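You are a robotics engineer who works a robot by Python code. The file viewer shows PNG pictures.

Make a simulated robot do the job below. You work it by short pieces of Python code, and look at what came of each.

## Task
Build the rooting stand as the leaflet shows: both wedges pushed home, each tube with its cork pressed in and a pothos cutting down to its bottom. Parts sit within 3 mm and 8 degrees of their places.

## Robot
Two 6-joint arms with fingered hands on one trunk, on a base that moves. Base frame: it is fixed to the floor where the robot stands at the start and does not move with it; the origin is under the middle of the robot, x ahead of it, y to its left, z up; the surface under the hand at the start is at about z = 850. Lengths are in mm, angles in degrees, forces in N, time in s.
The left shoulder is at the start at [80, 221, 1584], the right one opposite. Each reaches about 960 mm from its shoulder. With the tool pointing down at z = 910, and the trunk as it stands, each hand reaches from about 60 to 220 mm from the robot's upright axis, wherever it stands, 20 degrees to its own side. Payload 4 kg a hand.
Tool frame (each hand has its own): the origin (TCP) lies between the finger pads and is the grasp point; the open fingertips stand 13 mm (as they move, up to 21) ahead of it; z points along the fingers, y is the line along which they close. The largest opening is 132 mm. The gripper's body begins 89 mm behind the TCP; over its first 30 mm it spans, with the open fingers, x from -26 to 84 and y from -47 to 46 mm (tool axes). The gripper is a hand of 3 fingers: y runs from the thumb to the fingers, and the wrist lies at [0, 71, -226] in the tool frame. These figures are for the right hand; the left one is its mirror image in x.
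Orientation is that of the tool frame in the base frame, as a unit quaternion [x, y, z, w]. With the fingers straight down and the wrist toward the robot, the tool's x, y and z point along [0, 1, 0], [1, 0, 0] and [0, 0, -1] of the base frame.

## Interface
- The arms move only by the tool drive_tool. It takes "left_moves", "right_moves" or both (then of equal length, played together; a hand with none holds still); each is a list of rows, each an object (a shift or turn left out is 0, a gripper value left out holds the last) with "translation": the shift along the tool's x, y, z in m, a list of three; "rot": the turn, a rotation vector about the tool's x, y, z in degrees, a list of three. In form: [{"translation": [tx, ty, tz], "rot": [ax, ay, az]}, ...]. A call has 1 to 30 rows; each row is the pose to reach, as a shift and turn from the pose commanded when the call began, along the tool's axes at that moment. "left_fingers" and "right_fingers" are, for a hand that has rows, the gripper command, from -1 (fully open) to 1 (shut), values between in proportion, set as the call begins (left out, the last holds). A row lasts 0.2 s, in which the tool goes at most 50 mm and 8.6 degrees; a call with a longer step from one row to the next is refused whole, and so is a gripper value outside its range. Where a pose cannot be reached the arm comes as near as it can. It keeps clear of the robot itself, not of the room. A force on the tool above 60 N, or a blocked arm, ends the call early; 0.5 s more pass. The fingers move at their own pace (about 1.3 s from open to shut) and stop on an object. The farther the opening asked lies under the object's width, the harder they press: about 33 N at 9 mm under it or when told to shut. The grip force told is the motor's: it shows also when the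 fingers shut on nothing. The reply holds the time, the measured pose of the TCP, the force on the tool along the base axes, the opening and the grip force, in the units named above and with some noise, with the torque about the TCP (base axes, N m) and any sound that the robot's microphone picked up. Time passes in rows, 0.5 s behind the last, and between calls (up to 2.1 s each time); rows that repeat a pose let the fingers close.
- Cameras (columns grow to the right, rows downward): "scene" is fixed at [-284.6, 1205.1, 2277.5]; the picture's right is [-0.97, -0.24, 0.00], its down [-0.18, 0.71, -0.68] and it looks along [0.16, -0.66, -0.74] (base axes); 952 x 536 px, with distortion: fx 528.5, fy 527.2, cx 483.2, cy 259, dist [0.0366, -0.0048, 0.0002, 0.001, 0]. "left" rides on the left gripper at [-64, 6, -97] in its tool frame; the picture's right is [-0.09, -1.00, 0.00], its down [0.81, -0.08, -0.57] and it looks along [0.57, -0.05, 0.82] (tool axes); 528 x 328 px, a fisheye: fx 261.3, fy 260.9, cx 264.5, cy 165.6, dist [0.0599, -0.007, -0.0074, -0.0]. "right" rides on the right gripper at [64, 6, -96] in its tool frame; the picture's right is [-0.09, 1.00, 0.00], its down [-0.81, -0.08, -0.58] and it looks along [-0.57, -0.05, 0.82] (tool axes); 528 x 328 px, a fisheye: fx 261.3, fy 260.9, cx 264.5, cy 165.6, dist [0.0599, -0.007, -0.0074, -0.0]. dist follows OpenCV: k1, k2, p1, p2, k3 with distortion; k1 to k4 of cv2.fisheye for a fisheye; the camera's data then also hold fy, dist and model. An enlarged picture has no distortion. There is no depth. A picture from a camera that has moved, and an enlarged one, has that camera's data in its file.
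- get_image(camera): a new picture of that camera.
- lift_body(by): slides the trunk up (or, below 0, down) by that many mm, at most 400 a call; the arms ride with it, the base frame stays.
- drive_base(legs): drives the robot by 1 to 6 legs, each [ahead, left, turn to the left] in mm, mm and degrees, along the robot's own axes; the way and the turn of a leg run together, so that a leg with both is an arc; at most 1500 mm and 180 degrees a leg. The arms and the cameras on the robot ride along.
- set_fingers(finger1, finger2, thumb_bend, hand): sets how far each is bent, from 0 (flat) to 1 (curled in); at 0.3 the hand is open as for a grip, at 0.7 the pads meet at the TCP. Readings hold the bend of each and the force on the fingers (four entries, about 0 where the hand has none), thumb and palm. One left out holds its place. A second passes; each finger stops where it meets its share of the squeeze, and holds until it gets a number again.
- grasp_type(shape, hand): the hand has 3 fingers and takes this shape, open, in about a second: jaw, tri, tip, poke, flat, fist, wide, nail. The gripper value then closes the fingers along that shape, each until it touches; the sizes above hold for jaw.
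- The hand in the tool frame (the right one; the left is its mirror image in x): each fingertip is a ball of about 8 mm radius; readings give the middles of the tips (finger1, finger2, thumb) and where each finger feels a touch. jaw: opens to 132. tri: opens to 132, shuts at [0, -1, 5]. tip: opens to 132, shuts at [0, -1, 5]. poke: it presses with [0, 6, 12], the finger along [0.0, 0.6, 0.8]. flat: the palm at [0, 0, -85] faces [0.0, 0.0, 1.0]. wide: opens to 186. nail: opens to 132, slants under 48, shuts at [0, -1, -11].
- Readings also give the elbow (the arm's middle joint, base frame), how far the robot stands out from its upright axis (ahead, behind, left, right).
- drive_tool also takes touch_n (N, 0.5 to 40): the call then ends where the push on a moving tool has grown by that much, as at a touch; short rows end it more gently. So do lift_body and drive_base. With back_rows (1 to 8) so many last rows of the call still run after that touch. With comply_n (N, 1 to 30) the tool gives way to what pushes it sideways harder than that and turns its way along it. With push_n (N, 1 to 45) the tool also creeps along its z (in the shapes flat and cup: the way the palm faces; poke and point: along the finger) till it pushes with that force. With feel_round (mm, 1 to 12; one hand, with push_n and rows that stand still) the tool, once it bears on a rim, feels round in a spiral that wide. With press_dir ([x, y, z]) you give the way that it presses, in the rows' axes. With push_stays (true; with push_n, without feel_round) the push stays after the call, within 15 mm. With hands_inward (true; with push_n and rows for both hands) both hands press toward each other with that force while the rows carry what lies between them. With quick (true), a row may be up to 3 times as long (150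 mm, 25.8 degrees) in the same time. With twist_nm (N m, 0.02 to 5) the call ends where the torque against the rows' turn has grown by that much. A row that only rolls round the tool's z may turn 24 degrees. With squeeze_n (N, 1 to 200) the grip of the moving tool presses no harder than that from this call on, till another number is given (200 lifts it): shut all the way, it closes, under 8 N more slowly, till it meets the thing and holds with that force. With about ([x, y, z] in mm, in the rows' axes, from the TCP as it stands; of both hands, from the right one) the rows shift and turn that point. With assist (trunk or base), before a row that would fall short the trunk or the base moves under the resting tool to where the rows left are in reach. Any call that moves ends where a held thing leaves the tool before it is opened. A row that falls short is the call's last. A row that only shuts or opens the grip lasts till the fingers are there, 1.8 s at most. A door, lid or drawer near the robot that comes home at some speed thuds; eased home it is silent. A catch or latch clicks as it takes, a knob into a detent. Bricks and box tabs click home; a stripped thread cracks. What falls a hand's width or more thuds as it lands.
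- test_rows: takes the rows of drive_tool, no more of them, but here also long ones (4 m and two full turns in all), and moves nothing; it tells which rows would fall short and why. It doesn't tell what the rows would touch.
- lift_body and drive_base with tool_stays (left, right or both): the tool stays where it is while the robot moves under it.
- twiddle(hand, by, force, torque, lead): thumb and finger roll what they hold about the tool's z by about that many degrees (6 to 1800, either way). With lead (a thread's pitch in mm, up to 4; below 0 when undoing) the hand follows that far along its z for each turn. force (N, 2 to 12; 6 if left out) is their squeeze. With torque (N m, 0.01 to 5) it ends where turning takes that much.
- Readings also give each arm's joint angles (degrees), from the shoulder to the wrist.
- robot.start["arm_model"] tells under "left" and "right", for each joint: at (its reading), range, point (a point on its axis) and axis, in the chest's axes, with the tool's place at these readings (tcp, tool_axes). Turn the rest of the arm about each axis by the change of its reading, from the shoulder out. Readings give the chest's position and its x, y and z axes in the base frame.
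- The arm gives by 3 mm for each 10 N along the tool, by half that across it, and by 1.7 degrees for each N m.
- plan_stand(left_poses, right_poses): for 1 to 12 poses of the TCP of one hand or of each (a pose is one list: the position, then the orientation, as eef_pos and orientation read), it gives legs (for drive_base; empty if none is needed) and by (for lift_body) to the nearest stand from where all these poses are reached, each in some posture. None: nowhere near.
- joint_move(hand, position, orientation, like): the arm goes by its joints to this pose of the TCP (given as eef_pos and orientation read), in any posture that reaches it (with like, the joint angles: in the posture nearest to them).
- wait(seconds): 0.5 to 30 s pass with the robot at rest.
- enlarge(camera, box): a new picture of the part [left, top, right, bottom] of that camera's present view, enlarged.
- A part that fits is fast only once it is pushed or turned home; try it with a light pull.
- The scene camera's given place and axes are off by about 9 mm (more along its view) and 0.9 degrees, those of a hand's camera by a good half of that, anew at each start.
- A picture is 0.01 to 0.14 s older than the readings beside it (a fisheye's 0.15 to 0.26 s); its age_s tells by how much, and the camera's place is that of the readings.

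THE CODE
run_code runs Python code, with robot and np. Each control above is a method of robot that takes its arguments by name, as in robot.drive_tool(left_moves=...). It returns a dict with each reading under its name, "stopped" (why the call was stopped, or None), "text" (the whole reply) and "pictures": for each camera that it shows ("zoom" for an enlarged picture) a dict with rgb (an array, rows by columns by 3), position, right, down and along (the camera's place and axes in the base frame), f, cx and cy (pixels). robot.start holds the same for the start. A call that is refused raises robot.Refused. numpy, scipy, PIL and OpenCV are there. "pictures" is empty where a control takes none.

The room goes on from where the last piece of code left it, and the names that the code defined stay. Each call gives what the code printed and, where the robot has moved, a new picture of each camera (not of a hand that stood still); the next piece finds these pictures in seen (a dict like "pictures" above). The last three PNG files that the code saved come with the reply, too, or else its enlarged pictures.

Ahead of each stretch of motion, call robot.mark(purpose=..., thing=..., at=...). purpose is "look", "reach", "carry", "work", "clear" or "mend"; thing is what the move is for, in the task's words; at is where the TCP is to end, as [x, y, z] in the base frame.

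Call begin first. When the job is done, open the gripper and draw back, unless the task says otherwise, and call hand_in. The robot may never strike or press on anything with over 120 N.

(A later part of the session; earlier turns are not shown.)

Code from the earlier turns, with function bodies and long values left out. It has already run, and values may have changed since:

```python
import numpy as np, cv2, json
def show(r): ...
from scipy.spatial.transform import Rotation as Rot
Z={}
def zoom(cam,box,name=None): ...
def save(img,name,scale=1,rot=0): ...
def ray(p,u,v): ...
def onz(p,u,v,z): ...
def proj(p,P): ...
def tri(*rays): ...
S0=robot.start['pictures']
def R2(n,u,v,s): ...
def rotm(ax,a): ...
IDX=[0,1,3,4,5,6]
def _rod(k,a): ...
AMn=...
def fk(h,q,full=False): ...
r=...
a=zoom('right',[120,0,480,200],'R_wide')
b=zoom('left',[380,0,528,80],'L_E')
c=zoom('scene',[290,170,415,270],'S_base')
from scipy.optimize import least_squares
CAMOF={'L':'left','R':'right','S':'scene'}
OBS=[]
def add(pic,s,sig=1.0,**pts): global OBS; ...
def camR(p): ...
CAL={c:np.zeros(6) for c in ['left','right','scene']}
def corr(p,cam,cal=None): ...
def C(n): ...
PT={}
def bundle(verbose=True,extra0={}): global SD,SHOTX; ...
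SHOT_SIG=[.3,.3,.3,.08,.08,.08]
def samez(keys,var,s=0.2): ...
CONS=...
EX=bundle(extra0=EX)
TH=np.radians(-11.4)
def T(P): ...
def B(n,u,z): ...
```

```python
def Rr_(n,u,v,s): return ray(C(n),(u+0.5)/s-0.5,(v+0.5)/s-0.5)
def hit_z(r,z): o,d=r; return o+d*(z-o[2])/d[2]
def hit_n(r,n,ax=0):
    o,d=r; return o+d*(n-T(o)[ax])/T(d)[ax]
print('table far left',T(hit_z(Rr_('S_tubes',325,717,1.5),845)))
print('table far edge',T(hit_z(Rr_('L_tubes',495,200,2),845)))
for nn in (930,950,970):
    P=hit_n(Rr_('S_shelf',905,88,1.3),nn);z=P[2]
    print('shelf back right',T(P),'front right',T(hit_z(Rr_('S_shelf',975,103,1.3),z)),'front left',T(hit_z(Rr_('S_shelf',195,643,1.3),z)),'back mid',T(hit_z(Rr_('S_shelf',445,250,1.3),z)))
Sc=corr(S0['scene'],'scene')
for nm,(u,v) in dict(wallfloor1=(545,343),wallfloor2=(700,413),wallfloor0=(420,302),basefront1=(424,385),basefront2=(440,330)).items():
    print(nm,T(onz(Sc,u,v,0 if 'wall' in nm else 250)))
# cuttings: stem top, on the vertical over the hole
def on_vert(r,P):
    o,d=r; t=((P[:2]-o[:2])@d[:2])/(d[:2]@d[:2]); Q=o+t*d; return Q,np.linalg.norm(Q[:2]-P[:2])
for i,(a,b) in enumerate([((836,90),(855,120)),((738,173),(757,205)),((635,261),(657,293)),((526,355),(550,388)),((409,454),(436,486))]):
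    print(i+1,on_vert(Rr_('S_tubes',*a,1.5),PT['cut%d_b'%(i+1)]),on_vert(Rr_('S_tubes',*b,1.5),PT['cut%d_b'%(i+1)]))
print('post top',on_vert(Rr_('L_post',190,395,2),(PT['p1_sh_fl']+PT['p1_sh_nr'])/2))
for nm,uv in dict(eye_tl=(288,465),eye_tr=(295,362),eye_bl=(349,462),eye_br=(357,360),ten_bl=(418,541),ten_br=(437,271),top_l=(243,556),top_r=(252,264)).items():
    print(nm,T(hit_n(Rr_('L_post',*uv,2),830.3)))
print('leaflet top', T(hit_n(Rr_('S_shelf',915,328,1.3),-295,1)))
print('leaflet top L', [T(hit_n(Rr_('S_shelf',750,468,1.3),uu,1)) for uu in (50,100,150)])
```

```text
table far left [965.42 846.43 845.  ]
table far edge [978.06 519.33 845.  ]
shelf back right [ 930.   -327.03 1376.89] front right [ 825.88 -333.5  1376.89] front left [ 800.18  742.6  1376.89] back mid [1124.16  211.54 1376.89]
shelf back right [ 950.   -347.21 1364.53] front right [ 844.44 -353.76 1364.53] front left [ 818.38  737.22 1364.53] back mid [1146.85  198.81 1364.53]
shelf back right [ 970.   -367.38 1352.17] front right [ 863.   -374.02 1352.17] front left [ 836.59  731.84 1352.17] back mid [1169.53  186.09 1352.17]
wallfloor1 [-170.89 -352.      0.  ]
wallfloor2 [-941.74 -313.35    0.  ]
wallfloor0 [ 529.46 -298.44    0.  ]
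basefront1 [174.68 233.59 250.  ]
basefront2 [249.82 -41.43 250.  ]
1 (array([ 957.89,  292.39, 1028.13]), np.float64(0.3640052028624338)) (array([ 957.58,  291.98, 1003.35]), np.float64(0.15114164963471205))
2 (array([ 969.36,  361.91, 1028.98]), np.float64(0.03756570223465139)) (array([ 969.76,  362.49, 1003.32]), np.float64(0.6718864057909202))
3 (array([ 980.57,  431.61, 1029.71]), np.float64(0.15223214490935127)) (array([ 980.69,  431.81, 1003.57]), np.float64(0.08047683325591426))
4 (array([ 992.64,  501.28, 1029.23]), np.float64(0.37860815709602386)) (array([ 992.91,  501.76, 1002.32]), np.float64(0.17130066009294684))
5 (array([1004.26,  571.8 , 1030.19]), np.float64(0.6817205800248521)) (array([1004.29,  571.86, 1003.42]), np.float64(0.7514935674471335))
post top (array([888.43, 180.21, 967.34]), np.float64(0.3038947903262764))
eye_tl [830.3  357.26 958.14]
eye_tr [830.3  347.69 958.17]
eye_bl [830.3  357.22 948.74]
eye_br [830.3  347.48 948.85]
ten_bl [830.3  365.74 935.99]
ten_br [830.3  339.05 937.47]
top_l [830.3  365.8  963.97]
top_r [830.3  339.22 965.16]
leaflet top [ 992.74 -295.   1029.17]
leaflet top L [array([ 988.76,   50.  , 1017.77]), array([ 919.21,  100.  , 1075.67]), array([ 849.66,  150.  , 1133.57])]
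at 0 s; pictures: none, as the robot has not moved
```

```python
P=hit_n(Rr_('S_shelf',445,250,1.3),985);z=P[2];print('shelf top',T(P),T(hit_z(Rr_('S_shelf',975,103,1.3),z)),T(hit_z(Rr_('S_shelf',195,643,1.3),z)))
def Rz(a): return Rot.from_euler('z',a,degrees=True).as_matrix()
RT=Rz(np.degrees(TH))
def ori(yaw,pitch=0,roll=0):
    """table frame: tool y at azimuth yaw (0=+n, 90=+u), z down; pitch about y (for yaw 90: + tips z toward +n); roll about x (for yaw 0: + tips z toward +n)"""
    R0=np.array([[0,1,0],[1,0,0],[0,0,-1.]])
    return Rz(yaw)@R0@Rot.from_euler('y',-pitch,degrees=True).as_matrix()@Rot.from_euler('x',-roll,degrees=True).as_matrix()
print(ori(90,30)[:,2],ori(0,0,30)[:,2])
def ik_all(h,p,R):
    """analytic-ish: numeric solve from several seeds, chest frame"""
    m=AMn[h];out=[]
    w=p+R@np.array([0,70.7,-225.6]);sh=m['pt'][1];d=w-sh
    az=np.degrees(np.arctan2(d[1],d[0]));j1=az if h=='left' else -az
    L1,L2=376.95,344.1;D=np.linalg.norm(d)
    if D>L1+L2-1: return [],D
    a=np.degrees(np.arccos((L1**2+D*D-L2**2)/(2*L1*D)));b=np.degrees(np.arccos((L2**2+D*D-L1**2)/(2*L2*D)))
    lp=np.degrees(np.arctan2(d[2],np.hypot(d[0],d[1])))
    j2=36.55+(lp-a)-(-47.45);j4=62.05+(a+b)-49.95
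    for j5,j6,j7 in [(0,-60,0),(40,-60,120),(-40,-60,-120),(140,60,0),(-140,60,0),(0,60,0)]:
        q=np.array([j1,j2,0,j4,j5,j6,j7],float)
        q,e=ik_ref(h,p,R,q)
        if e<0.5:
            q=(q+180)%360-180
            if not any(np.abs(q-o).max()<2 for o in out): out.append(q)
            break
    if out:
        q=out[0].copy();q[4]+=180;q[5]*=-1;q[6]+=180;q=(q+180)%360-180
        q,e=ik_ref(h,p,R,q)
        if e<0.5: out.append((q+180)%360-180)
    return out,D
def ik_ref(h,p,R,q,n=40):
    q=np.array(q,float)
    for it in range(n):
        pp,Rt,pts,axs=fk(h,q,True)
        e=np.concatenate([p-pp,200*Rot.from_matrix(R@Rt.T).as_rotvec()])
        if np.linalg.norm(e)<0.05: break
        J=np.vstack([np.cross(axs,pp-pts).T,200*axs.T])
        dq=np.linalg.solve(J.T@J+25*np.eye(6),J.T@e);dq*=min(1,0.5/np.abs(dq).max())
        q[IDX]+=np.degrees(dq)
    return q,np.linalg.norm(e)
def margin(h,q):
    r=AMn[h]['rng'][IDX];return np.min(np.minimum(q[IDX]-r[:,0],r[:,1]-q[IDX]))
def tochest(st,p,R):
    n,u,hd,z=st;Rc=Rz(hd);return Rc.T@(np.array(p,float)-np.array([n,u,z]))-np.array([8,0,0]),Rc.T@R
def evalpose(h,st,p,R,flip=False):
    pc,Rc=tochest(st,p,R);sol,D=ik_all(h,pc,Rc)
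    sol=[q for q in sol if (q[5]>0)==flip]
    if not sol: return 'far %d'%D
    q=sol[0];pts=fk(h,q,True)[2];el=Rz(st[2])@pts[2]+np.array([st[0],st[1],st[3]]);w=Rz(st[2])@pts[4]+np.array([st[0],st[1],st[3]])
    return 'm%4d D%4d q%s el%s wr%s'%(margin(h,q),D,np.round(q[IDX]).astype(int),np.round(el).astype(int),np.round(w).astype(int))
KEY={'post1':((835,352,915),ori(90,65)),'post2':((838,271,915),ori(90,65)),'mL':((585,148,915),ori(90,65)),'mR':((587,-175,915),ori(90,65)),
'rail_pick':((574,566,872),ori(0)),'rail_place':((586,-13,945),ori(0)),'rail_placeHi':((586,-13,985),ori(0)),
'wL':((560,148,957),ori(90,0)),'wR':((560,-175,957),ori(90,0)),'w2pick':((642,657,865),ori(90-39,0)),'w1pick':((690,704,865),ori(90+138,0)),'w1pickb':((690,704,865),ori(-90+138,0)),'wLb':((560,148,957),ori(-90,0)),
'tube5':((771,755,966),ori(150)),'tube5hi':((771,755,1000),ori(150)),'tube1':((780,471,966),ori(135)),'tR':((586,-126,966),ori(60)),'tRhi':((586,-126,1065),ori(60)),'tL':((586,100,966),ori(60)),'tLhi':((586,100,1065),ori(60)),
'cut5':((871,758,975),ori(90,80)),'cut1':((881,475,975),ori(90,80)),'cR':((586,-126,1000),ori(90,80)),'cL':((586,100,1000),ori(90,80)),'cLhi':((586,100,1100),ori(90,80))}
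for st in [(200,180,0,1580),(200,180,0,1450)]:
    print(st)
    for k,(p,R) in KEY.items(): print('  %-12s'%k,evalpose('left',st,p,R))
```

```text
shelf top [ 985.    289.62 1452.71] [ 712.02 -209.18 1452.71] [ 688.5   775.63 1452.71]
[ 0.5  -0.   -0.87] [ 0.5   0.   -0.87]
(200, 180, 0, 1580)
  post1        m  54 D 668 q[  4   5  56  93 -43  -6] el[ 343  405 1210] wr[ 623  423 1010]
  post2        m  52 D 672 q[-10   6  54 102 -32  -9] el[ 350  388 1212] wr[ 626  342 1010]
  mL           m  43 D 606 q[ -62  -17   78 -116  -20 -129] el[ 241  465 1211] wr[ 373  219 1010]
  mR           far 768
  rail_pick    m   1 D 626 q[  25    5   72  -17 -113  -26] el[ 341  431 1211] wr[ 637  566 1098]
  rail_place   m  10 D 692 q[ -48   32   45   30 -104   48] el[ 431  228 1284] wr[ 649  -13 1171]
  rail_placeHi m   3 D 669 q[ -48   30   56   31 -112   53] el[ 422  238 1274] wr[ 649  -13 1211]
  wL           m  43 D 518 q[-33  -8 100  35 -72 118] el[ 265  407 1204] wr[ 552  219 1183]
  wR           m  35 D 700 q[-61  36  40  27 -43 137] el[ 396  179 1301] wr[ 552 -104 1183]
  w2pick       m  11 D 707 q[  38   30   34    9 -103   12] el[ 448  534 1274] wr[ 679  712 1091]
  w1pick       m  14 D 658 q[  35   13   60  -15  -35 -158] el[ 375  470 1224] wr[ 635  651 1091]
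  w1pickb      far 757
  wLb          m  -5 D 583 q[ -49    7   84  -29 -120  -49] el[ 329  338 1213] wr[ 552   77 1183]
  tube5        m  39 D 697 q[ 42  36  42  41 -69  96] el[ 461  570 1301] wr[ 702  790 1192]
  tube5hi      m  39 D 679 q[ 42  34  51  39 -75 101] el[ 452  562 1291] wr[ 702  790 1226]
  tube1        m  42 D 605 q[ 15  13  78  36 -72 114] el[ 391  432 1224] wr[ 722  521 1192]
  tR           m  41 D 694 q[-54  35  43  40 -66 101] el[ 420  200 1297] wr[ 613  -65 1192]
  tRhi         m  34 D 644 q[-54  32  65  37 -81 113] el[ 411  213 1283] wr[ 613  -65 1291]
  tL           m  25 D 569 q[-35   5  88  40 -89  96] el[ 333  360 1210] wr[ 613  161 1192]
  tLhi         m  13 D 506 q[ -35    6  103   41 -102  107] el[ 340  355 1212] wr[ 613  161 1291]
  cut5         far 799
  cut1         m  40 D 695 q[ 21  15  43  99 -62 -26] el[ 400  449 1229] wr[ 651  546 1014]
  cR           m  26 D 712 q[ -80   26   30 -116  -45 -132] el[ 309  204 1261] wr[ 356  -55 1039]
  cL           m  29 D 593 q[ -71  -14   81 -113  -33 -142] el[ 257  454 1208] wr[ 356  171 1039]
  cLhi         m  -1 D 504 q[ -71  -20  103  -86  -30 -174] el[ 245  487 1215] wr[ 356  171 1139]
(200, 180, 0, 1450)
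  post1        m  57 D 562 q[  4  -4  90  68 -48  29] el[ 285  401 1074] wr[ 622  423 1010]
  post2        m  58 D 566 q[-10  -3  89  63 -36  37] el[ 292  398 1074] wr[ 625  342 1010]
  mL           m   3 D 486 q[-62 -26 107 -57 -21 169] el[ 215  513 1095] wr[ 372  219 1010]
  mR           m   4 D 677 q[ -79   24   52  -76  -35 -167] el[ 312  214 1125] wr[ 374 -104 1010]
  rail_pick    m -19 D 532 q[  25    2   97  -22 -135  -35] el[ 324  423 1078] wr[ 637  566 1098]
  rail_place   m  -9 D 624 q[ -48   29   72   36 -125   63] el[ 419  241 1141] wr[ 649  -13 1171]
  rail_placeHi m -14 D 607 q[ -48   30   77   39 -130   67] el[ 422  238 1145] wr[ 649  -13 1211]
  wL           m  24 D 426 q[-33  -5 120  33 -90 131] el[ 279  398 1074] wr[ 552  219 1183]
  wR           m  23 D 635 q[-61  32  69  20 -66 149] el[ 387  196 1154] wr[ 552 -104 1183]
  w2pick       m -16 D 624 q[  38   20   72   11 -131   18] el[ 407  502 1113] wr[ 679  712 1091]
  w1pick       m   7 D 568 q[  35    9   88  -10  -58 -165] el[ 353  454 1086] wr[ 635  651 1091]
  w1pickb      m  -8 D 681 q[  38   34   50    8 -124   12] el[ 464  549 1161] wr[ 729  757 1091]
  wLb          m -23 D 503 q[ -49    9  104  -39 -138  -64] el[ 337  328 1086] wr[ 552   77 1183]
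  tube5        m  26 D 634 q[ 42  33  69  38 -88 111] el[ 449  559 1157] wr[ 702  790 1192]
  tube5hi      m  22 D 621 q[ 42  34  73  38 -92 114] el[ 452  562 1161] wr[ 702  790 1226]
  tube1        m  25 D 531 q[ 15  15  97  34 -90 127] el[ 402  435 1098] wr[ 722  521 1192]
  tR           m  30 D 631 q[-54  32  70  36 -85 116] el[ 412  212 1155] wr[ 613  -65 1192]
  tRhi         m  18 D 597 q[-54  36  80  36 -96 125] el[ 423  196 1171] wr[ 613  -65 1291]
  tL           m   9 D 489 q[ -35    8  107   42 -105  110] el[ 346  350 1084] wr[ 613  161 1192]
  tLhi         m  -1 D 445 q[ -35   14  116   46 -117  122] el[ 381  326 1097] wr[ 613  161 1291]
  cut5         m  27 D 713 q[ 50  38  29  83 -87 -16] el[ 445  600 1180] wr[ 641  829 1014]
  cut1         m  53 D 594 q[ 21   4  81  84 -61   5] el[ 336  424 1079] wr[ 651  546 1014]
  cR           m  -6 D 619 q[ -80   13   74  -81  -40 -178] el[ 297  279 1094] wr[ 356  -55 1039]
  cL           m  -4 D 478 q[-71 -21 109 -77 -31 177] el[ 243  492 1086] wr[ 356  171 1039]
  cLhi         m  21 D 395 q[-71 -21 126 -55 -38 149] el[ 243  491 1086] wr[ 356  171 1139]
at 0 s; pictures: none, as the robot has not moved
```

```python
import time,functools
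def qof(h,st,p,R,flip=False):
    pc,Rc=tochest(st,p,R);sol,D=ik_all(h,pc,Rc)
    sol=[q for q in sol if (q[5]>0)==flip]
    return (sol[0] if sol else None),D
def sc(h,st,p,R):
    q,D=qof(h,st,p,R)
    if q is None: return -50
    return min(margin(h,q),(712-D)*1.0,abs(q[5])-8)
PH={'post':lambda a:[((835,352,912),ori(90,a)),((838,271,912),ori(90,a)),((585,148,912),ori(90,a)),((587,-175,912),ori(90,a)),((587,-175,950),ori(90,a)),((585,148,950),ori(90,a))],
'rail':lambda a:[((574,566,872),ori(0,a)),((586,-13,945),ori(0,a)),((586,-13,985),ori(0,a))],
'cut':lambda a:[((871,758,975),ori(90,a)),((881,475,1020),ori(90,a)),((586,-126,985),ori(90,a)),((586,100,985),ori(90,a)),((586,100,1100),ori(90,a)),((586,-126,1100),ori(90,a))],
'tube':lambda a:[((771,755,966),ori(a+80)),((771,755,1010),ori(a+80)),((586,-126,966),ori(a)),((586,100,1070),ori(a+20))]}
t=time.time()
for n0,u0 in [(100,120),(100,200),(150,150),(150,220),(200,220),(200,300)]:
    out=[]
    for ph,al in [('post',[70]),('rail',[0]),('cut',[45,65,85]),('tube',[80])]:
        for a in al:
            best=max((min(sc('left',(n0,u0,0,z),p,R) for p,R in PH[ph](a)),z) for z in range(1260,1590,40))
            out.append('%s%d: %d@%d'%(ph,a,*best))
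    print(n0,u0,out)
print(time.time()-t)
```

```text
100 120 ['post70: 16@1340', 'rail0: -4@1540', 'cut45: -50@1580', 'cut65: -1@1260', 'cut85: -50@1580', 'tube80: 2@1380']
100 200 ['post70: 15@1260', 'rail0: -16@1460', 'cut45: 13@1300', 'cut65: 12@1340', 'cut85: 13@1300', 'tube80: 19@1460']
150 150 ['post70: 11@1300', 'rail0: 2@1580', 'cut45: 4@1380', 'cut65: 5@1380', 'cut85: 3@1340', 'tube80: 14@1500']
150 220 ['post70: 13@1260', 'rail0: -13@1500', 'cut45: 16@1420', 'cut65: 14@1380', 'cut85: 12@1300', 'tube80: 21@1500']
200 220 ['post70: 9@1260', 'rail0: -5@1580', 'cut45: 15@1460', 'cut65: 11@1380', 'cut85: 9@1300', 'tube80: 24@1540']
200 300 ['post70: -1@1260', 'rail0: -23@1460', 'cut45: 16@1380', 'cut65: 17@1300', 'cut85: 10@1260', 'tube80: 13@1420']
6.386351585388184
at 0 s; pictures: none, as the robot has not moved
```

```python
for st in [(120,120,0,1400),(120,120,0,1340)]:
  for a in (62,72):
    print(st,a)
    for p in [(835,352,912),(838,271,950),(700,230,960),(585,148,950),(585,148,912),(587,0,960),(587,-175,950),(587,-175,912)]:
        print('  ',p,evalpose('left',st,p,ori(90,a)))
for n0,u0 in [(120,80),(120,120),(140,120),(160,120),(160,80),(180,100),(140,150)]:
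    st=(n0,u0,0,1586);print(st,[evalpose('left',st,p,ori(0))[:10] for p in [(574,566,872),(574,566,890),(586,-13,945),(586,-13,985)]])
st=(130,120,0,1580)
for p,R in [((420,-110,1020),ori(-90,-90)),((420,-110,1060),ori(-80,-80)),((400,-130,1080),ori(-70,-75))]:
    print(R[:,2],evalpose('right',st,p,R))
```

```text
(120, 120, 0, 1400) 62
   (835, 352, 912) m  56 D 584 q[ 11   9  84  63 -58  37] el[ 290  358 1037] wr[ 628  423 1018]
   (838, 271, 950) m  55 D 556 q[  0   8  91  54 -53  50] el[ 287  341 1035] wr[ 631  342 1056]
   (700, 230, 960) m  32 D 450 q[ -8 -12 115  46 -49  60] el[ 154  346 1026] wr[ 493  301 1066]
   (585, 148, 950) m  23 D 409 q[-34 -25 123  18 -31  90] el[  92  409 1044] wr[ 378  219 1056]
   (585, 148, 912) m  30 D 441 q[-34 -25 117  22 -25  85] el[  92  409 1044] wr[ 378  219 1018]
   (587, 0, 960) m  35 D 468 q[-56  -8 111 -19 -36 129] el[ 187  353 1024] wr[ 380   71 1066]
   (587, -175, 950) m  21 D 592 q[-67  16  82 -39 -37 151] el[ 248  213 1050] wr[ 380 -104 1056]
   (587, -175, 912) m  13 D 615 q[-67  16  75 -45 -32 159] el[ 248  212 1050] wr[ 380 -104 1018]
(120, 120, 0, 1400) 72
   (835, 352, 912) m  61 D 597 q[ 11   7  80  75 -53  19] el[ 279  357 1034] wr[612 423 982]
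   (838, 271, 950) m  58 D 568 q[  0   6  88  66 -45  33] el[ 271  341 1032] wr[ 615  342 1020]
   (700, 230, 960) m  35 D 468 q[ -8 -15 111  58 -39  41] el[ 137  349 1028] wr[ 477  301 1030]
   (585, 148, 950) m  28 D 433 q[-36 -27 118  19 -16  82] el[  85  421 1049] wr[ 362  219 1020]
   (585, 148, 912) m  35 D 467 q[-36 -26 111  30 -11  71] el[  89  418 1047] wr[362 219 982]
   (587, 0, 960) m  31 D 489 q[-58 -10 107 -38 -27 141] el[ 182  362 1024] wr[ 364   71 1030]
   (587, -175, 950) m   7 D 609 q[-69  15  77 -60 -31 165] el[ 242  216 1048] wr[ 364 -104 1020]
   (587, -175, 912) m  -5 D 634 q[-69  16  69 -70 -29 177] el[ 244  211 1050] wr[ 364 -104  982]
(120, 120, 0, 1340) 62
   (835, 352, 912) m  51 D 547 q[ 11   9  94  58 -63  47] el[292 359 977] wr[ 628  423 1018]
   (838, 271, 950) m  47 D 521 q[  0  10 100  49 -59  59] el[296 341 978] wr[ 631  342 1056]
   (700, 230, 960) m  23 D 407 q[ -8 -10 123  41 -57  69] el[167 344 965] wr[ 493  301 1066]
   (585, 148, 950) m  14 D 360 q[-34 -24 132  14 -41  95] el[ 98 405 982] wr[ 378  219 1056]
   (585, 148, 912) m  20 D 390 q[-34 -25 127  16 -34  92] el[ 93 409 984] wr[ 378  219 1018]
   (587, 0, 960) m  27 D 427 q[-56  -6 120 -16 -46 124] el[194 342 964] wr[ 380   71 1066]
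   (587, -175, 950) m  29 D 559 q[-67  17  90 -32 -45 142] el[250 208 992] wr[ 380 -104 1056]
   (587, -175, 912) m  24 D 580 q[-67  16  85 -36 -40 147] el[248 213 990] wr[ 380 -104 1018]
(120, 120, 0, 1340) 72
   (835, 352, 912) m  56 D 557 q[ 11   7  91  68 -56  31] el[275 356 973] wr[612 423 982]
   (838, 271, 950) m  49 D 529 q[  0   6  98  58 -50  44] el[275 341 972] wr[ 615  342 1020]
   (700, 230, 960) m  26 D 422 q[ -8 -14 121  49 -45  54] el[142 348 967] wr[ 477  301 1030]
   (585, 148, 950) m  18 D 382 q[-36 -27 128  12 -26  90] el[ 85 420 988] wr[ 362  219 1020]
   (585, 148, 912) m  24 D 414 q[-36 -27 122  16 -20  86] el[ 84 421 989] wr[362 219 982]
   (587, 0, 960) m  31 D 445 q[-58  -9 116 -29 -35 130] el[185 357 964] wr[ 364   71 1030]
   (587, -175, 950) m  21 D 574 q[-69  15  87 -48 -37 151] el[242 216 988] wr[ 364 -104 1020]
   (587, -175, 912) m  13 D 596 q[-69  15  81 -55 -33 159] el[242 217 987] wr[ 364 -104  982]
(120, 80, 0, 1586) ['m  16 D 71', 'm  11 D 69', 'm   5 D 69', 'm  -2 D 66']
(120, 120, 0, 1586) ['m  11 D 69', 'm   7 D 68', 'm  11 D 71', 'm   2 D 68']
(140, 120, 0, 1586) ['m   9 D 68', 'm   5 D 67', 'm   8 D 69', 'm   0 D 67']
(160, 120, 0, 1586) ['m   7 D 67', 'm   4 D 65', 'm   6 D 68', 'm   0 D 66']
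(160, 80, 0, 1586) ['m  11 D 68', 'm   7 D 67', 'm   1 D 66', 'm  -4 D 64']
(180, 100, 0, 1586) ['m   8 D 66', 'm   4 D 65', 'm   2 D 66', 'm  -3 D 63']
(140, 150, 0, 1586) ['m   6 D 67', 'm   3 D 66', 'm  14 D 71', 'm   4 D 69']
[ 1.  0. -0.] m -16 D 566 q[ 104  -34   89   52 -131  -50] el[ 247   70 1248] wr[ 186 -181 1020]
[ 0.97  0.17 -0.17] m -16 D 495 q[  90  -36  105   58 -132  -30] el[ 205   89 1255] wr[ 205 -218 1099]
[ 0.91  0.33 -0.26] m -27 D 473 q[  88  -31  110   55 -142  -25] el[ 199   58 1239] wr[ 211 -271 1138]
at 0 s; pictures: none, as the robot has not moved
```

```python
from scipy.interpolate import PchipInterpolator, CubicSpline
from scipy.spatial.transform import Slerp, RotationSpline
LAST=dict(robot.start)
def upd(r):
    for k,v in r.items():
        if k!='pictures': LAST[k]=v
    return r
def pose(h):
    return RT.T@np.array(LAST[h+'_eef_pos'],float), RT.T@Rot.from_quat(LAST[h+'_orientation']).as_matrix()
def chest():
    return RT.T@np.array(LAST['chest position'],float), RT.T@np.array(LAST['chest axes'],float).T
def dense(p0,R0,wps,blend=40):
    """polyline with rounded corners; returns dense positions, rotations and cost (in row units)"""
    P=[np.array(p0,float)]+[np.array(w[0],float) for w in wps];Rs=[R0]+[w[1] for w in wps]
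    L=[max(np.linalg.norm(P[i+1]-P[i]),np.degrees(Rot.from_matrix(Rs[i].T@Rs[i+1]).magnitude())*4,1e-3) for i in range(len(wps))]
    s=np.concatenate([[0],np.cumsum(L)]);t=np.linspace(0,s[-1],600)
    sl=Slerp(s,Rot.from_matrix(np.array(Rs)));lin=lambda x:np.stack([np.interp(x,s,np.array(P)[:,k]) for k in range(3)],-1)
    pos=lin(t);rot=sl(t).as_matrix()
    for i in range(1,len(P)-1):
        b=wps[i-1][2] if len(wps[i-1])>2 else blend
        b=min(b,L[i-1]*0.49,L[i]*0.49)
        if b<=0: continue
        m=np.where(np.abs(t-s[i])<b)[0];x=((t[m]-s[i]+b)/(2*b))[:,None]
        pos[m]=(1-x)**2*lin(s[i]-b)+2*x*(1-x)*P[i]+x**2*lin(s[i]+b)
        Rm=Rot.from_matrix(Rs[i]);va=(Rm.inv()*sl(s[i]-b)).as_rotvec();vb=(Rm.inv()*sl(s[i]+b)).as_rotvec()
        if len(m): rot[m]=(Rm*Rot.from_rotvec((1-x)**2*va+x**2*vb)).as_matrix()
    return pos,rot
def cost(pos,rot,v,w):
    dp=np.linalg.norm(np.diff(pos,axis=0),axis=1);r=Rot.from_matrix(rot);da=np.degrees((r[:-1].inv()*r[1:]).magnitude())
    return np.concatenate([[0],np.cumsum(np.maximum(dp/v,da/w)+1e-9)])
def profile(c,n=None):
    if n is None:
        n=max(1,int(np.ceil(c+ (1.6 if c>1.5 else 0.0 if c<0.5 else 0.8))))
    k=np.arange(n)+0.5;sp=np.minimum(1,np.minimum((k+0.35)/2.2,(n-k+0.15)/2.4));f=np.cumsum(sp)/sp.sum()
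    return f
def sample(pos,rot,cs,f):
    idx=np.interp(f*cs[-1],cs,np.arange(len(cs)));sl=Slerp(np.arange(len(cs)),Rot.from_matrix(rot))
    return np.stack([np.interp(idx,np.arange(len(cs)),pos[:,k]) for k in range(3)],1),sl(idx).as_matrix()
def torows(p0,R0,Ps,Rs):
    return [dict(translation=[float(x) for x in R0.T@(p-p0)/1000],rot=[float(x) for x in np.degrees(Rot.from_matrix(R0.T@R).as_rotvec())]) for p,R in zip(Ps,Rs)]
def plan(paths,v=42,w=7.2,blend=40,base=None):
    D={};n=1
    for h,wps in paths.items():
        p0,R0=pose(h) if not base or h not in base else base[h]
        pos,rot=dense(p0,R0,wps,blend);cs=cost(pos,rot,v,w);D[h]=(p0,R0,pos,rot,cs);n=max(n,len(profile(cs[-1])))
    f=profile(0,n)
    return {h:(d[0],d[1])+sample(d[2],d[3],d[4],f) for h,d in D.items()}
def sim(pl,every=3,q0=None,ch=None,pr=True):
    cp,cR=chest() if ch is None else ch;out={}
    for h,(p0,R0,Ps,Rs) in pl.items():
        q=np.array(LAST[h+'_joint angles'] if not q0 else q0[h],float);mm=999;worst=0
        for i,(p,R) in enumerate(zip(Ps,Rs)):
            qn,e=ik_ref(h,cR.T@(p-cp),cR.T@R,q);dq=np.abs(qn-q).max();q=qn;pts=fk(h,q,True)[2]@cR.T+cp;mm=min(mm,margin(h,q));worst=max(worst,dq)
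            if pr and (i%every==0 or i==len(Ps)-1): print(h[0],i,np.round(p).astype(int),'q',np.round(q[IDX]).astype(int),'m%d e%.1f dq%d'%(margin(h,q),e,dq),'el',np.round(pts[2]).astype(int),'wr',np.round(pts[4]).astype(int))
        print(h,'rows',len(Ps),'min margin %.1f max step %.1f'%(mm,worst));out[h]=q
    return out
def test(pl):
    kw={}
    for h,(p0,R0,Ps,Rs) in pl.items():
        k=np.unique(np.linspace(0,len(Ps)-1,min(30,len(Ps))).round().astype(int));kw[h+'_moves']=torows(p0,R0,Ps[k],Rs[k])
    print(robot.test_rows(**kw)['text'])
def brief(h=None):
    for hh in ([h] if h else ['left','right']):
        p,R=pose(hh)
        print(hh,'t%.1f'%LAST['time'],'p',p,'y',R[:,1].round(3),'z',R[:,2].round(3),'F',RT.T@np.array(LAST[hh+'_wrist_force']),'gap',LAST[hh+'_finger_gap'],'gf',LAST[hh+'_gripper_force'],'q',np.array(LAST[hh+'_joint angles'])[IDX])
def extra(r):
    known=('time:','left_','right_','trunk travel','robot x','stands out','chest ')
    t=[l for l in r['text'].split('\n') if not l.startswith(known)]
    if t or r['stopped']: print('  >>',r['stopped'],t)
def run(pl,hold=0,**kw):
    n=len(next(iter(pl.values()))[2]);base={h:pl[h][:2] for h in pl}
    chunks=np.array_split(np.arange(n),int(np.ceil((n+hold)/30)))
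    for j,k in enumerate(chunks):
        a=dict(kw)
        for h,(p0,R0,Ps,Rs) in pl.items():
            rows=torows(*base[h],Ps[k],Rs[k])
            if j==len(chunks)-1: rows+= [rows[-1]]*hold
            a[h+'_moves']=rows;base[h]=(Ps[k[-1]],Rs[k[-1]])
        r=upd(robot.drive_tool(**a));extra(r)
        if r['stopped']: break
    return r
def mark(purpose,thing,p): robot.mark(purpose=purpose,thing=thing,at=[round(float(x),1) for x in RT@np.array(p,float)])
brief();print(chest())
# poses wanted at stand A (110,130), heading 0 in table axes, trunk 1583; expressed for the robot where it stands now
def now_from_A(p,R,dz=0):
    Rh=RT.T; return Rh@(np.array(p,float)-np.array([110,130,0]))+np.array([0,0,dz]),Rh@R
RPARK=ori(-75,-62)
print(RPARK[:,2])
pr,Rr=now_from_A((420,-50,990),RPARK)
pl_,Rl=now_from_A((735,352,1000),ori(90,68),dz=0)
print(pr,pl_)
mid=(np.array([520,-10,1085.]),Rz(11.4)@ori(-40,-25,25))
PL=plan({'right':[mid+(120,),(pr,Rr)],'left':[(pl_+np.array([0,0,90]),Rl)]})
sim(PL,2);test(PL)
```

```text
left t0.0 p [ 670.8  360.4 1083.1] y [0.86 0.17 0.48] z [ 0.47  0.1  -0.88] F [ 0.29 -0.45 -1.  ] gap 132.2 gf 0.1 q [   0.    36.5   62.     0.  -109.8    0. ]
right t0.0 p [ 682.42   15.39 1081.6 ] y [ 0.98  0.2  -0.  ] z [-0.  0. -1.] F [-0.29 -0.06 -0.7 ] gap 132.0 gf 0.2 q [  -8.7   60.1   15.9    6.1 -115.4    9.3]
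(array([   5.49,    2.64, 1583.1 ]), array([[ 0.98, -0.2 ,  0.  ],
       [ 0.2 ,  0.98,  0.  ],
       [-0.  , -0.  ,  1.  ]]))
[ 0.85  0.23 -0.47]
[ 339.46 -115.18  990.  ] [ 568.79  341.16 1000.  ]
r 0 [ 675   14 1082] q [  -8   53   31    8 -121   12] m-6 e0.0 dq15 el [ 424  -92 1385] wr [ 739   21 1309]
r 2 [ 638    8 1083] q [  -7   34   66   18 -128   25] m-12 e0.0 dq14 el [ 350 -122 1294] wr [ 676  -12 1315]
r 4 [ 598    2 1083] q [  -7   21   88   25 -124   37] m-8 e0.0 dq9 el [ 280 -148 1245] wr [ 601  -43 1315]
r 6 [ 556   -7 1081] q [  -6    7  104   29 -114   45] m0 e0.0 dq7 el [ 204 -174 1216] wr [ 521  -74 1305]
r 8 [ 507  -24 1070] q [  -4   -7  116   33 -100   47] m14 e0.0 dq7 el [ 112 -202 1206] wr [ 437 -113 1277]
r 10 [ 453  -50 1049] q [  2 -23 120  41 -84  39] m26 e0.0 dq7 el [  12 -217 1223] wr [ 352 -163 1230]
r 12 [ 396  -82 1020] q [ 19 -35 116  57 -79  16] m30 e0.0 dq13 el [ -59 -175 1253] wr [ 270 -220 1166]
r 14 [ 347 -111  994] q [ 48 -38 107  62 -97  -8] m18 e0.0 dq14 el [ -41  -78 1265] wr [ 203 -261 1106]
r 15 [ 339 -115  990] q [  55  -38  105   61 -102  -12] m13 e0.0 dq6 el [ -25  -61 1265] wr [ 192 -267 1096]
right rows 16 min margin -12.7 max step 19.9
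l 0 [ 668  360 1083] q [   0   36   62    2 -109    2] m6 e0.0 dq2 el [ 282  285 1304] wr [ 619  356 1314]
l 2 [ 655  357 1084] q [   3   30   71   12 -107    8] m7 e0.0 dq5 el [ 250  290 1279] wr [ 582  376 1308]
l 4 [ 640  355 1085] q [   6   24   79   23 -103   15] m11 e0.0 dq5 el [ 213  290 1257] wr [ 539  393 1295]
l 6 [ 626  352 1086] q [  9  18  85  32 -97  21] m18 e0.0 dq4 el [ 176  285 1238] wr [ 496  403 1277]
l 8 [ 612  349 1087] q [ 11  11  90  41 -88  25] m26 e0.0 dq4 el [ 138  276 1223] wr [ 455  406 1254]
l 10 [ 597  347 1088] q [ 12   5  94  50 -79  28] m36 e0.0 dq5 el [ 100  262 1213] wr [ 415  401 1229]
l 12 [ 583  344 1089] q [ 13  -1  96  59 -68  29] m47 e0.0 dq5 el [  66  247 1208] wr [ 380  388 1201]
l 14 [ 571  342 1090] q [ 12  -5  97  67 -58  28] m50 e0.0 dq4 el [  39  235 1206] wr [ 354  372 1178]
l 15 [ 569  341 1090] q [ 12  -6  97  69 -56  27] m50 e0.0 dq1 el [  35  234 1206] wr [ 350  369 1175]
left rows 16 min margin 6.4 max step 5.8
right hand would fall short: row 1, 2, 3, 4, 5, 6, 7, 8, 9, 10, 11, 12, 13, 14, 15, 16 (row 1: joint 5 at its end (1 is at the shoulder); short by 8.0 mm and 2.0 degrees; the last pose is in reach with the trunk moved by -750.0 mm; with assist the robot looks for a place from which the rows are in reach)
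left fingertips at the last pose, as now bent (base frame): [[633.0, 296.0, 1101.0], [624.0, 296.0, 1079.0], [627.0, 147.0, 1091.0]]
right fingertips at the last pose, as now bent (base frame): [[335.0, -250.0, 1000.0], [324.0, -253.0, 979.0], [290.0, -108.0, 990.0]]
at 0 s; pictures: scene
```

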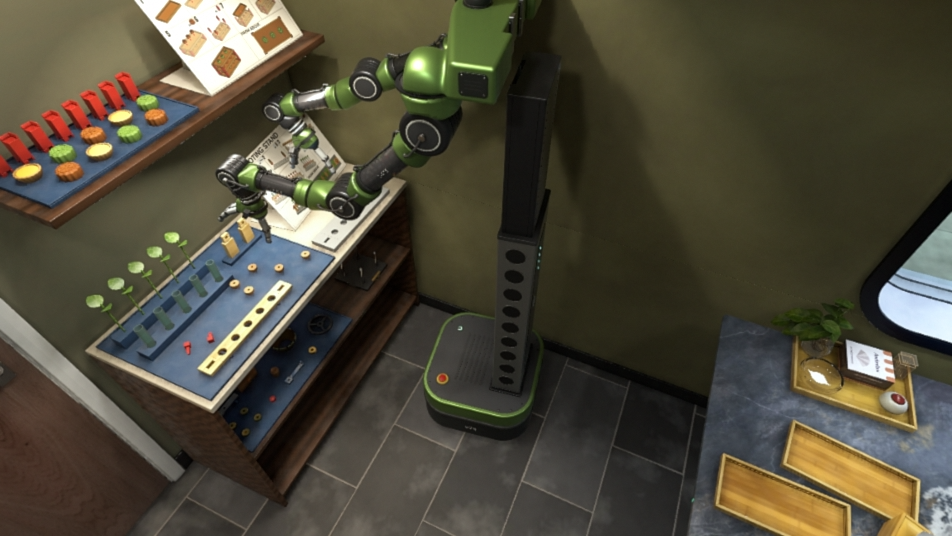

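```python
def jpath(h,p1,R1,q1=None,n=12,ch=None,start=None,q0=None,flip=False,lift=0):
    cp,cR=chest() if ch is None else ch
    q0=np.array(LAST[h+'_joint angles'] if q0 is None else q0,float);p0,R0=pose(h) if start is None else start
    if q1 is None:
        sol,D=ik_all(h,cR.T@(np.array(p1,float)-cp),cR.T@R1);q1=[q for q in sol if (q[5]>0)==flip][0]
    def F(q):
        p,R=fk(h,q);return cR@p+cp,cR@R
    a,Ra=F(q0);b,Rb=F(q1);ea=p0-a;eb=np.array(p1,float)-b;ra=Rot.from_matrix(R0@Ra.T).as_rotvec();rb=Rot.from_matrix(R1@Rb.T).as_rotvec()
    out=[]
    for s in np.linspace(0,1,n+1)[1:]:
        p,R=F(q0+(q1-q0)*s);out.append((p+ea*(1-s)+eb*s+np.array([0,0,lift*np.sin(np.pi*s)]),Rot.from_rotvec(ra*(1-s)+rb*s).as_matrix()@R))
    return out
# leaflet slope
o,d=Rr_('S_post',800,0,1.5);a=PT['lf_l'];e=PT['lf_r']-a;e/=np.linalg.norm(e);P=o+d*((a-o)@e)/(d@e);print('leaflet edge',T(a),T(P))
RPARK=ori(-90,-62)
pr,Rr=now_from_A((415,-30,990),RPARK)
PL=plan({'right':jpath('right',pr,Rr),'left':[(pl_+np.array([0,0,90]),Rl)]})
sim({'right':PL['right']},2);test(PL)
```

```text
leaflet edge [735.74 146.94 843.59] [804.5  158.06 958.03]
r 0 [ 679   14 1067] q [  -8   59   15    8 -113    9] m2 e3.2 dq2 el [ 444  -87 1424] wr [ 745   19 1294]
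r 2 [656   9 996] q [  -5   49   23   16 -106    7] m8 e0.0 dq11 el [ 416 -115 1364] wr [ 717  -28 1221]
r 4 [619   0 928] q [  -1   34   38   26 -100    6] m14 e0.0 dq7 el [ 355 -150 1292] wr [ 660  -85 1145]
r 6 [572 -11 885] q [  3  19  50  35 -94   4] m21 e0.0 dq7 el [ 279 -178 1241] wr [ 583 -135 1086]
r 8 [522 -23 868] q [  7   5  62  45 -87   2] m28 e0.0 dq6 el [ 194 -195 1213] wr [ 495 -174 1049]
r 10 [471 -38 873] q [ 11  -8  74  54 -80   1] m35 e0.0 dq6 el [ 105 -200 1207] wr [ 402 -199 1032]
r 12 [421 -55 898] q [ 15 -21  85  64 -73  -1] m42 e0.0 dq6 el [  20 -193 1220] wr [ 310 -212 1036]
r 14 [374 -75 939] q [ 19 -35  97  73 -66  -3] m31 e0.0 dq6 el [ -58 -176 1253] wr [ 224 -213 1059]
r 16 [336 -93 983] q [ 22 -45 106  81 -60  -4] m20 e0.0 dq4 el [-114 -155 1293] wr [ 159 -207 1090]
r 17 [331 -97 990] q [ 23 -47 107  82 -60  -4] m18 e0.0 dq1 el [-122 -152 1300] wr [ 149 -205 1096]
right rows 18 min margin 2.3 max step 11.1
right hand would fall short: row 15, 16, 17, 18 (row 15: the arm would meet the robot's body; short by 30.0 mm and 6.0 degrees; the last pose is in reach with the trunk moved by -800.0 mm; with assist the robot looks for a place from which the rows are in reach)
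left fingertips at the last pose, as now bent (base frame): [[633.0, 296.0, 1101.0], [624.0, 296.0, 1079.0], [627.0, 147.0, 1091.0]]
right fingertips at the last pose, as now bent (base frame): [[311.0, -235.0, 1000.0], [300.0, -235.0, 979.0], [305.0, -86.0, 990.0]]
at 0 s; pictures: scene
```

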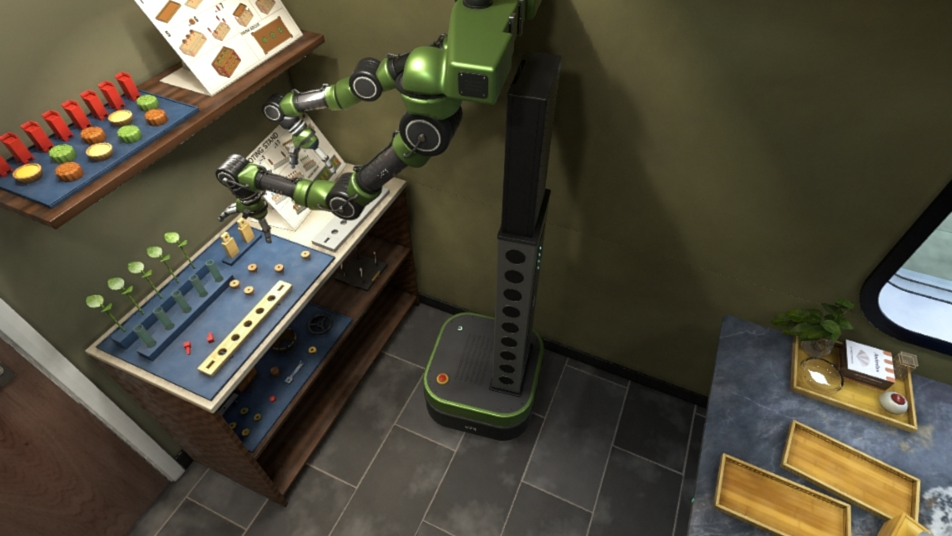

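```python
RPARK=ori(-90,-68)
pr,Rr=now_from_A((462,-20,985),RPARK)
p0,R0=pose('right')
W=[(p0+np.array([-5,-1,0]),Rz(11.4)@ori(0,0,14),30),(p0+np.array([-90,-15,-15]),Rz(11.4)@ori(-25,-18,30),80),(pr,Rr)]
PL=plan({'right':W,'left':[(pl_+np.array([0,0,90]),Rl)]})
sim({'right':PL['right']},2);test(PL)
```

```text
r 0 [ 681   15 1082] q [  -9   54   29    6 -119   10] m-4 e0.0 dq13 el [ 426  -88 1392] wr [ 740   27 1310]
r 2 [ 670   13 1080] q [  -9   36   62    7 -123   14] m-7 e0.0 dq14 el [ 358 -111 1303] wr [ 680    9 1316]
r 4 [ 637    8 1074] q [  -8   23   82   15 -118   25] m-3 e0.0 dq8 el [ 295 -138 1254] wr [ 615  -24 1308]
r 6 [ 601    0 1066] q [  -7   11   96   21 -109   34] m5 e0.0 dq6 el [ 227 -164 1223] wr [ 547  -55 1290]
r 8 [ 559  -12 1054] q [ -6  -1 106  27 -96  39] m18 e0.0 dq7 el [ 150 -191 1208] wr [ 475  -91 1260]
r 10 [ 513  -28 1037] q [ -3 -14 112  35 -80  38] m34 e0.0 dq8 el [  68 -213 1210] wr [ 401 -129 1219]
r 12 [ 467  -45 1019] q [  0 -26 113  47 -63  31] m34 e0.0 dq8 el [  -6 -225 1230] wr [ 326 -159 1172]
r 14 [ 420  -61 1002] q [  2 -35 109  67 -49  14] m30 e0.0 dq11 el [ -60 -229 1254] wr [ 253 -179 1121]
r 16 [381 -75 987] q [  2 -40 102  94 -42  -8] m26 e0.0 dq11 el [ -87 -236 1271] wr [ 193 -187 1077]
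r 17 [375 -77 985] q [  1 -40 100  99 -41 -12] m25 e0.0 dq5 el [ -89 -239 1273] wr [ 184 -188 1069]
right rows 18 min margin -7.7 max step 18.6
right hand would fall short: row 2, 3, 4, 5, 6, 7, 8, 9, 10, 11, 12, 13, 14, 15, 16, 17, 18 (row 2: joint 5 at its end (1 is at the shoulder); short by 5.0 mm and 8.0 degrees; another posture of the arm reaches the last pose; with assist the robot looks for a place from which the rows are in reach)
left fingertips at the last pose, as now bent (base frame): [[633.0, 296.0, 1101.0], [624.0, 296.0, 1079.0], [627.0, 147.0, 1091.0]]
right fingertips at the last pose, as now bent (base frame): [[357.0, -225.0, 996.0], [348.0, -225.0, 974.0], [352.0, -76.0, 985.0]]
at 0 s; pictures: scene
```

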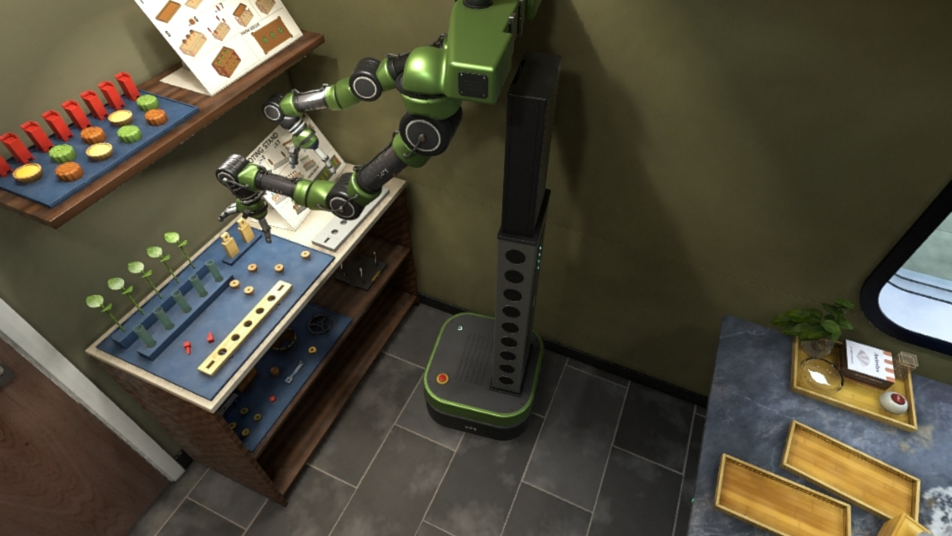

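```python
q0=np.array(LAST['right_joint angles'],float)
qm=np.array([-6,24,0,66,22,-92,22.])
cp,cR=chest()
def FKT(h,q,ch=None):
    cp,cR=chest() if ch is None else ch
    p,R=fk(h,q);return cR@p+cp,cR@R
pm,Rm=FKT('right',qm);print(pm)
W=jpath('right',pm,Rm,q1=qm,n=5)
W[-1]=W[-1]+(60,)
W+=[(pr,Rr)]
PL=plan({'right':W,'left':[(pl_+np.array([0,0,90]),Rl)]})
sim({'right':PL['right']},2);test(PL)
```

```text
[ 684.28   30.34 1000.44]
r 0 [ 686   18 1071] q [  -8   59   16    7 -112   10] m2 e2.4 dq3 el [ 443  -84 1425] wr [ 745   24 1300]
r 2 [ 697   28 1029] q [  -8   48   33   12 -106   14] m9 e0.0 dq11 el [ 407 -101 1358] wr [ 720    6 1263]
r 4 [ 696   32 1004] q [ -7  35  51  17 -99  18] m16 e0.0 dq8 el [ 354 -123 1297] wr [ 676  -18 1234]
r 6 [ 676   27 1000] q [ -6  22  69  23 -92  23] m23 e0.0 dq9 el [ 288 -148 1249] wr [ 616  -48 1216]
r 8 [616   7 997] q [ -3   6  86  32 -85  27] m29 e0.0 dq7 el [ 198 -180 1215] wr [ 530  -93 1193]
r 10 [555 -15 994] q [ -1  -8  97  40 -74  28] m40 e0.0 dq6 el [ 108 -203 1207] wr [ 442 -131 1166]
r 12 [495 -36 991] q [  2 -21 103  52 -61  23] m44 e0.0 dq6 el [  25 -217 1219] wr [ 354 -159 1135]
r 14 [434 -57 988] q [  3 -32 104  70 -49  10] m34 e0.0 dq10 el [ -43 -224 1245] wr [ 267 -178 1102]
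r 16 [383 -75 985] q [  2 -39 101  94 -42  -8] m26 e0.0 dq10 el [ -84 -235 1269] wr [ 195 -187 1074]
r 17 [375 -77 985] q [  1 -40 100  99 -41 -12] m25 e0.0 dq4 el [ -89 -239 1273] wr [ 184 -188 1069]
right rows 18 min margin 2.8 max step 12.9
every row is in reach
left fingertips at the last pose, as now bent (base frame): [[633.0, 296.0, 1101.0], [624.0, 296.0, 1079.0], [627.0, 147.0, 1091.0]]
right fingertips at the last pose, as now bent (base frame): [[357.0, -225.0, 996.0], [348.0, -225.0, 974.0], [352.0, -76.0, 985.0]]
at 0 s; pictures: scene
```

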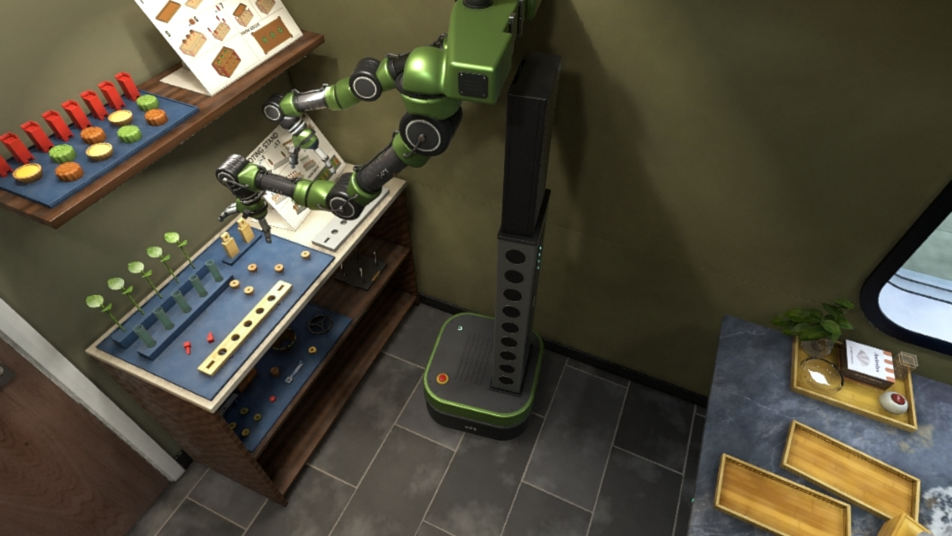

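```python
Pm,Rm2=PL['right'][2][12],PL['right'][3][12]
W1=W[:-1]+[(Pm,Rm2)]
pl_,Rl=now_from_A((725,352,1190),ori(90,68))
PL=plan({'right':W1,'left':[(pl_,Rl)]})
sim(PL,50)
mark('reach','first post',(725,352,1190))
r=run(PL,left_fingers=-0.1)
brief()
Z['L1_post']=zoom('left',[150,20,380,250]); Z['R1_base']=zoom('right',[130,0,400,200])
save(Z['L1_post'],'a.png',2); save(Z['R1_base'],'b.png',2)
```

```text
r 0 [ 685   18 1073] q [  -8   60   15    7 -112   10] m2 e2.9 dq3 el [ 444  -84 1427] wr [ 746   25 1301]
r 15 [495 -36 991] q [  2 -21 103  52 -61  23] m44 e0.0 dq1 el [  25 -217 1219] wr [ 354 -159 1135]
right rows 16 min margin 2.7 max step 10.7
l 0 [ 668  360 1086] q [   0   36   62    2 -109    2] m5 e0.0 dq2 el [ 282  285 1304] wr [ 618  356 1317]
l 15 [ 559  339 1190] q [ 12  -6 114  60 -64  45] m32 e0.0 dq1 el [  31  232 1206] wr [ 340  367 1275]
left rows 16 min margin 5.3 max step 6.1
  >> None ["left joints allow a turn about the tool's z of: [250.0, -80.0]", "right joints allow a turn about the tool's z of: [90.0, -250.0]"]
left t4.8 p [ 557.03  338.27 1192.3 ] y [-0.2   0.98 -0.  ] z [ 0.91  0.18 -0.38] F [-0.73  0.06 -0.2 ] gap 72.1 gf 0.0 q [ 12.7  -6.7 114.7  60.5 -64.3  44.8]
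right t4.8 p [490.96 -37.29 993.4 ] y [ 0.5  -0.82  0.28] z [ 0.78  0.29 -0.55] F [ 0.59 -0.39 -1.1 ] gap 132.0 gf 0.1 q [  1.5 -21.7 104.   51.9 -61.3  22.6]
at 5 s; pictures: scene, right, left, a.png, b.png
```

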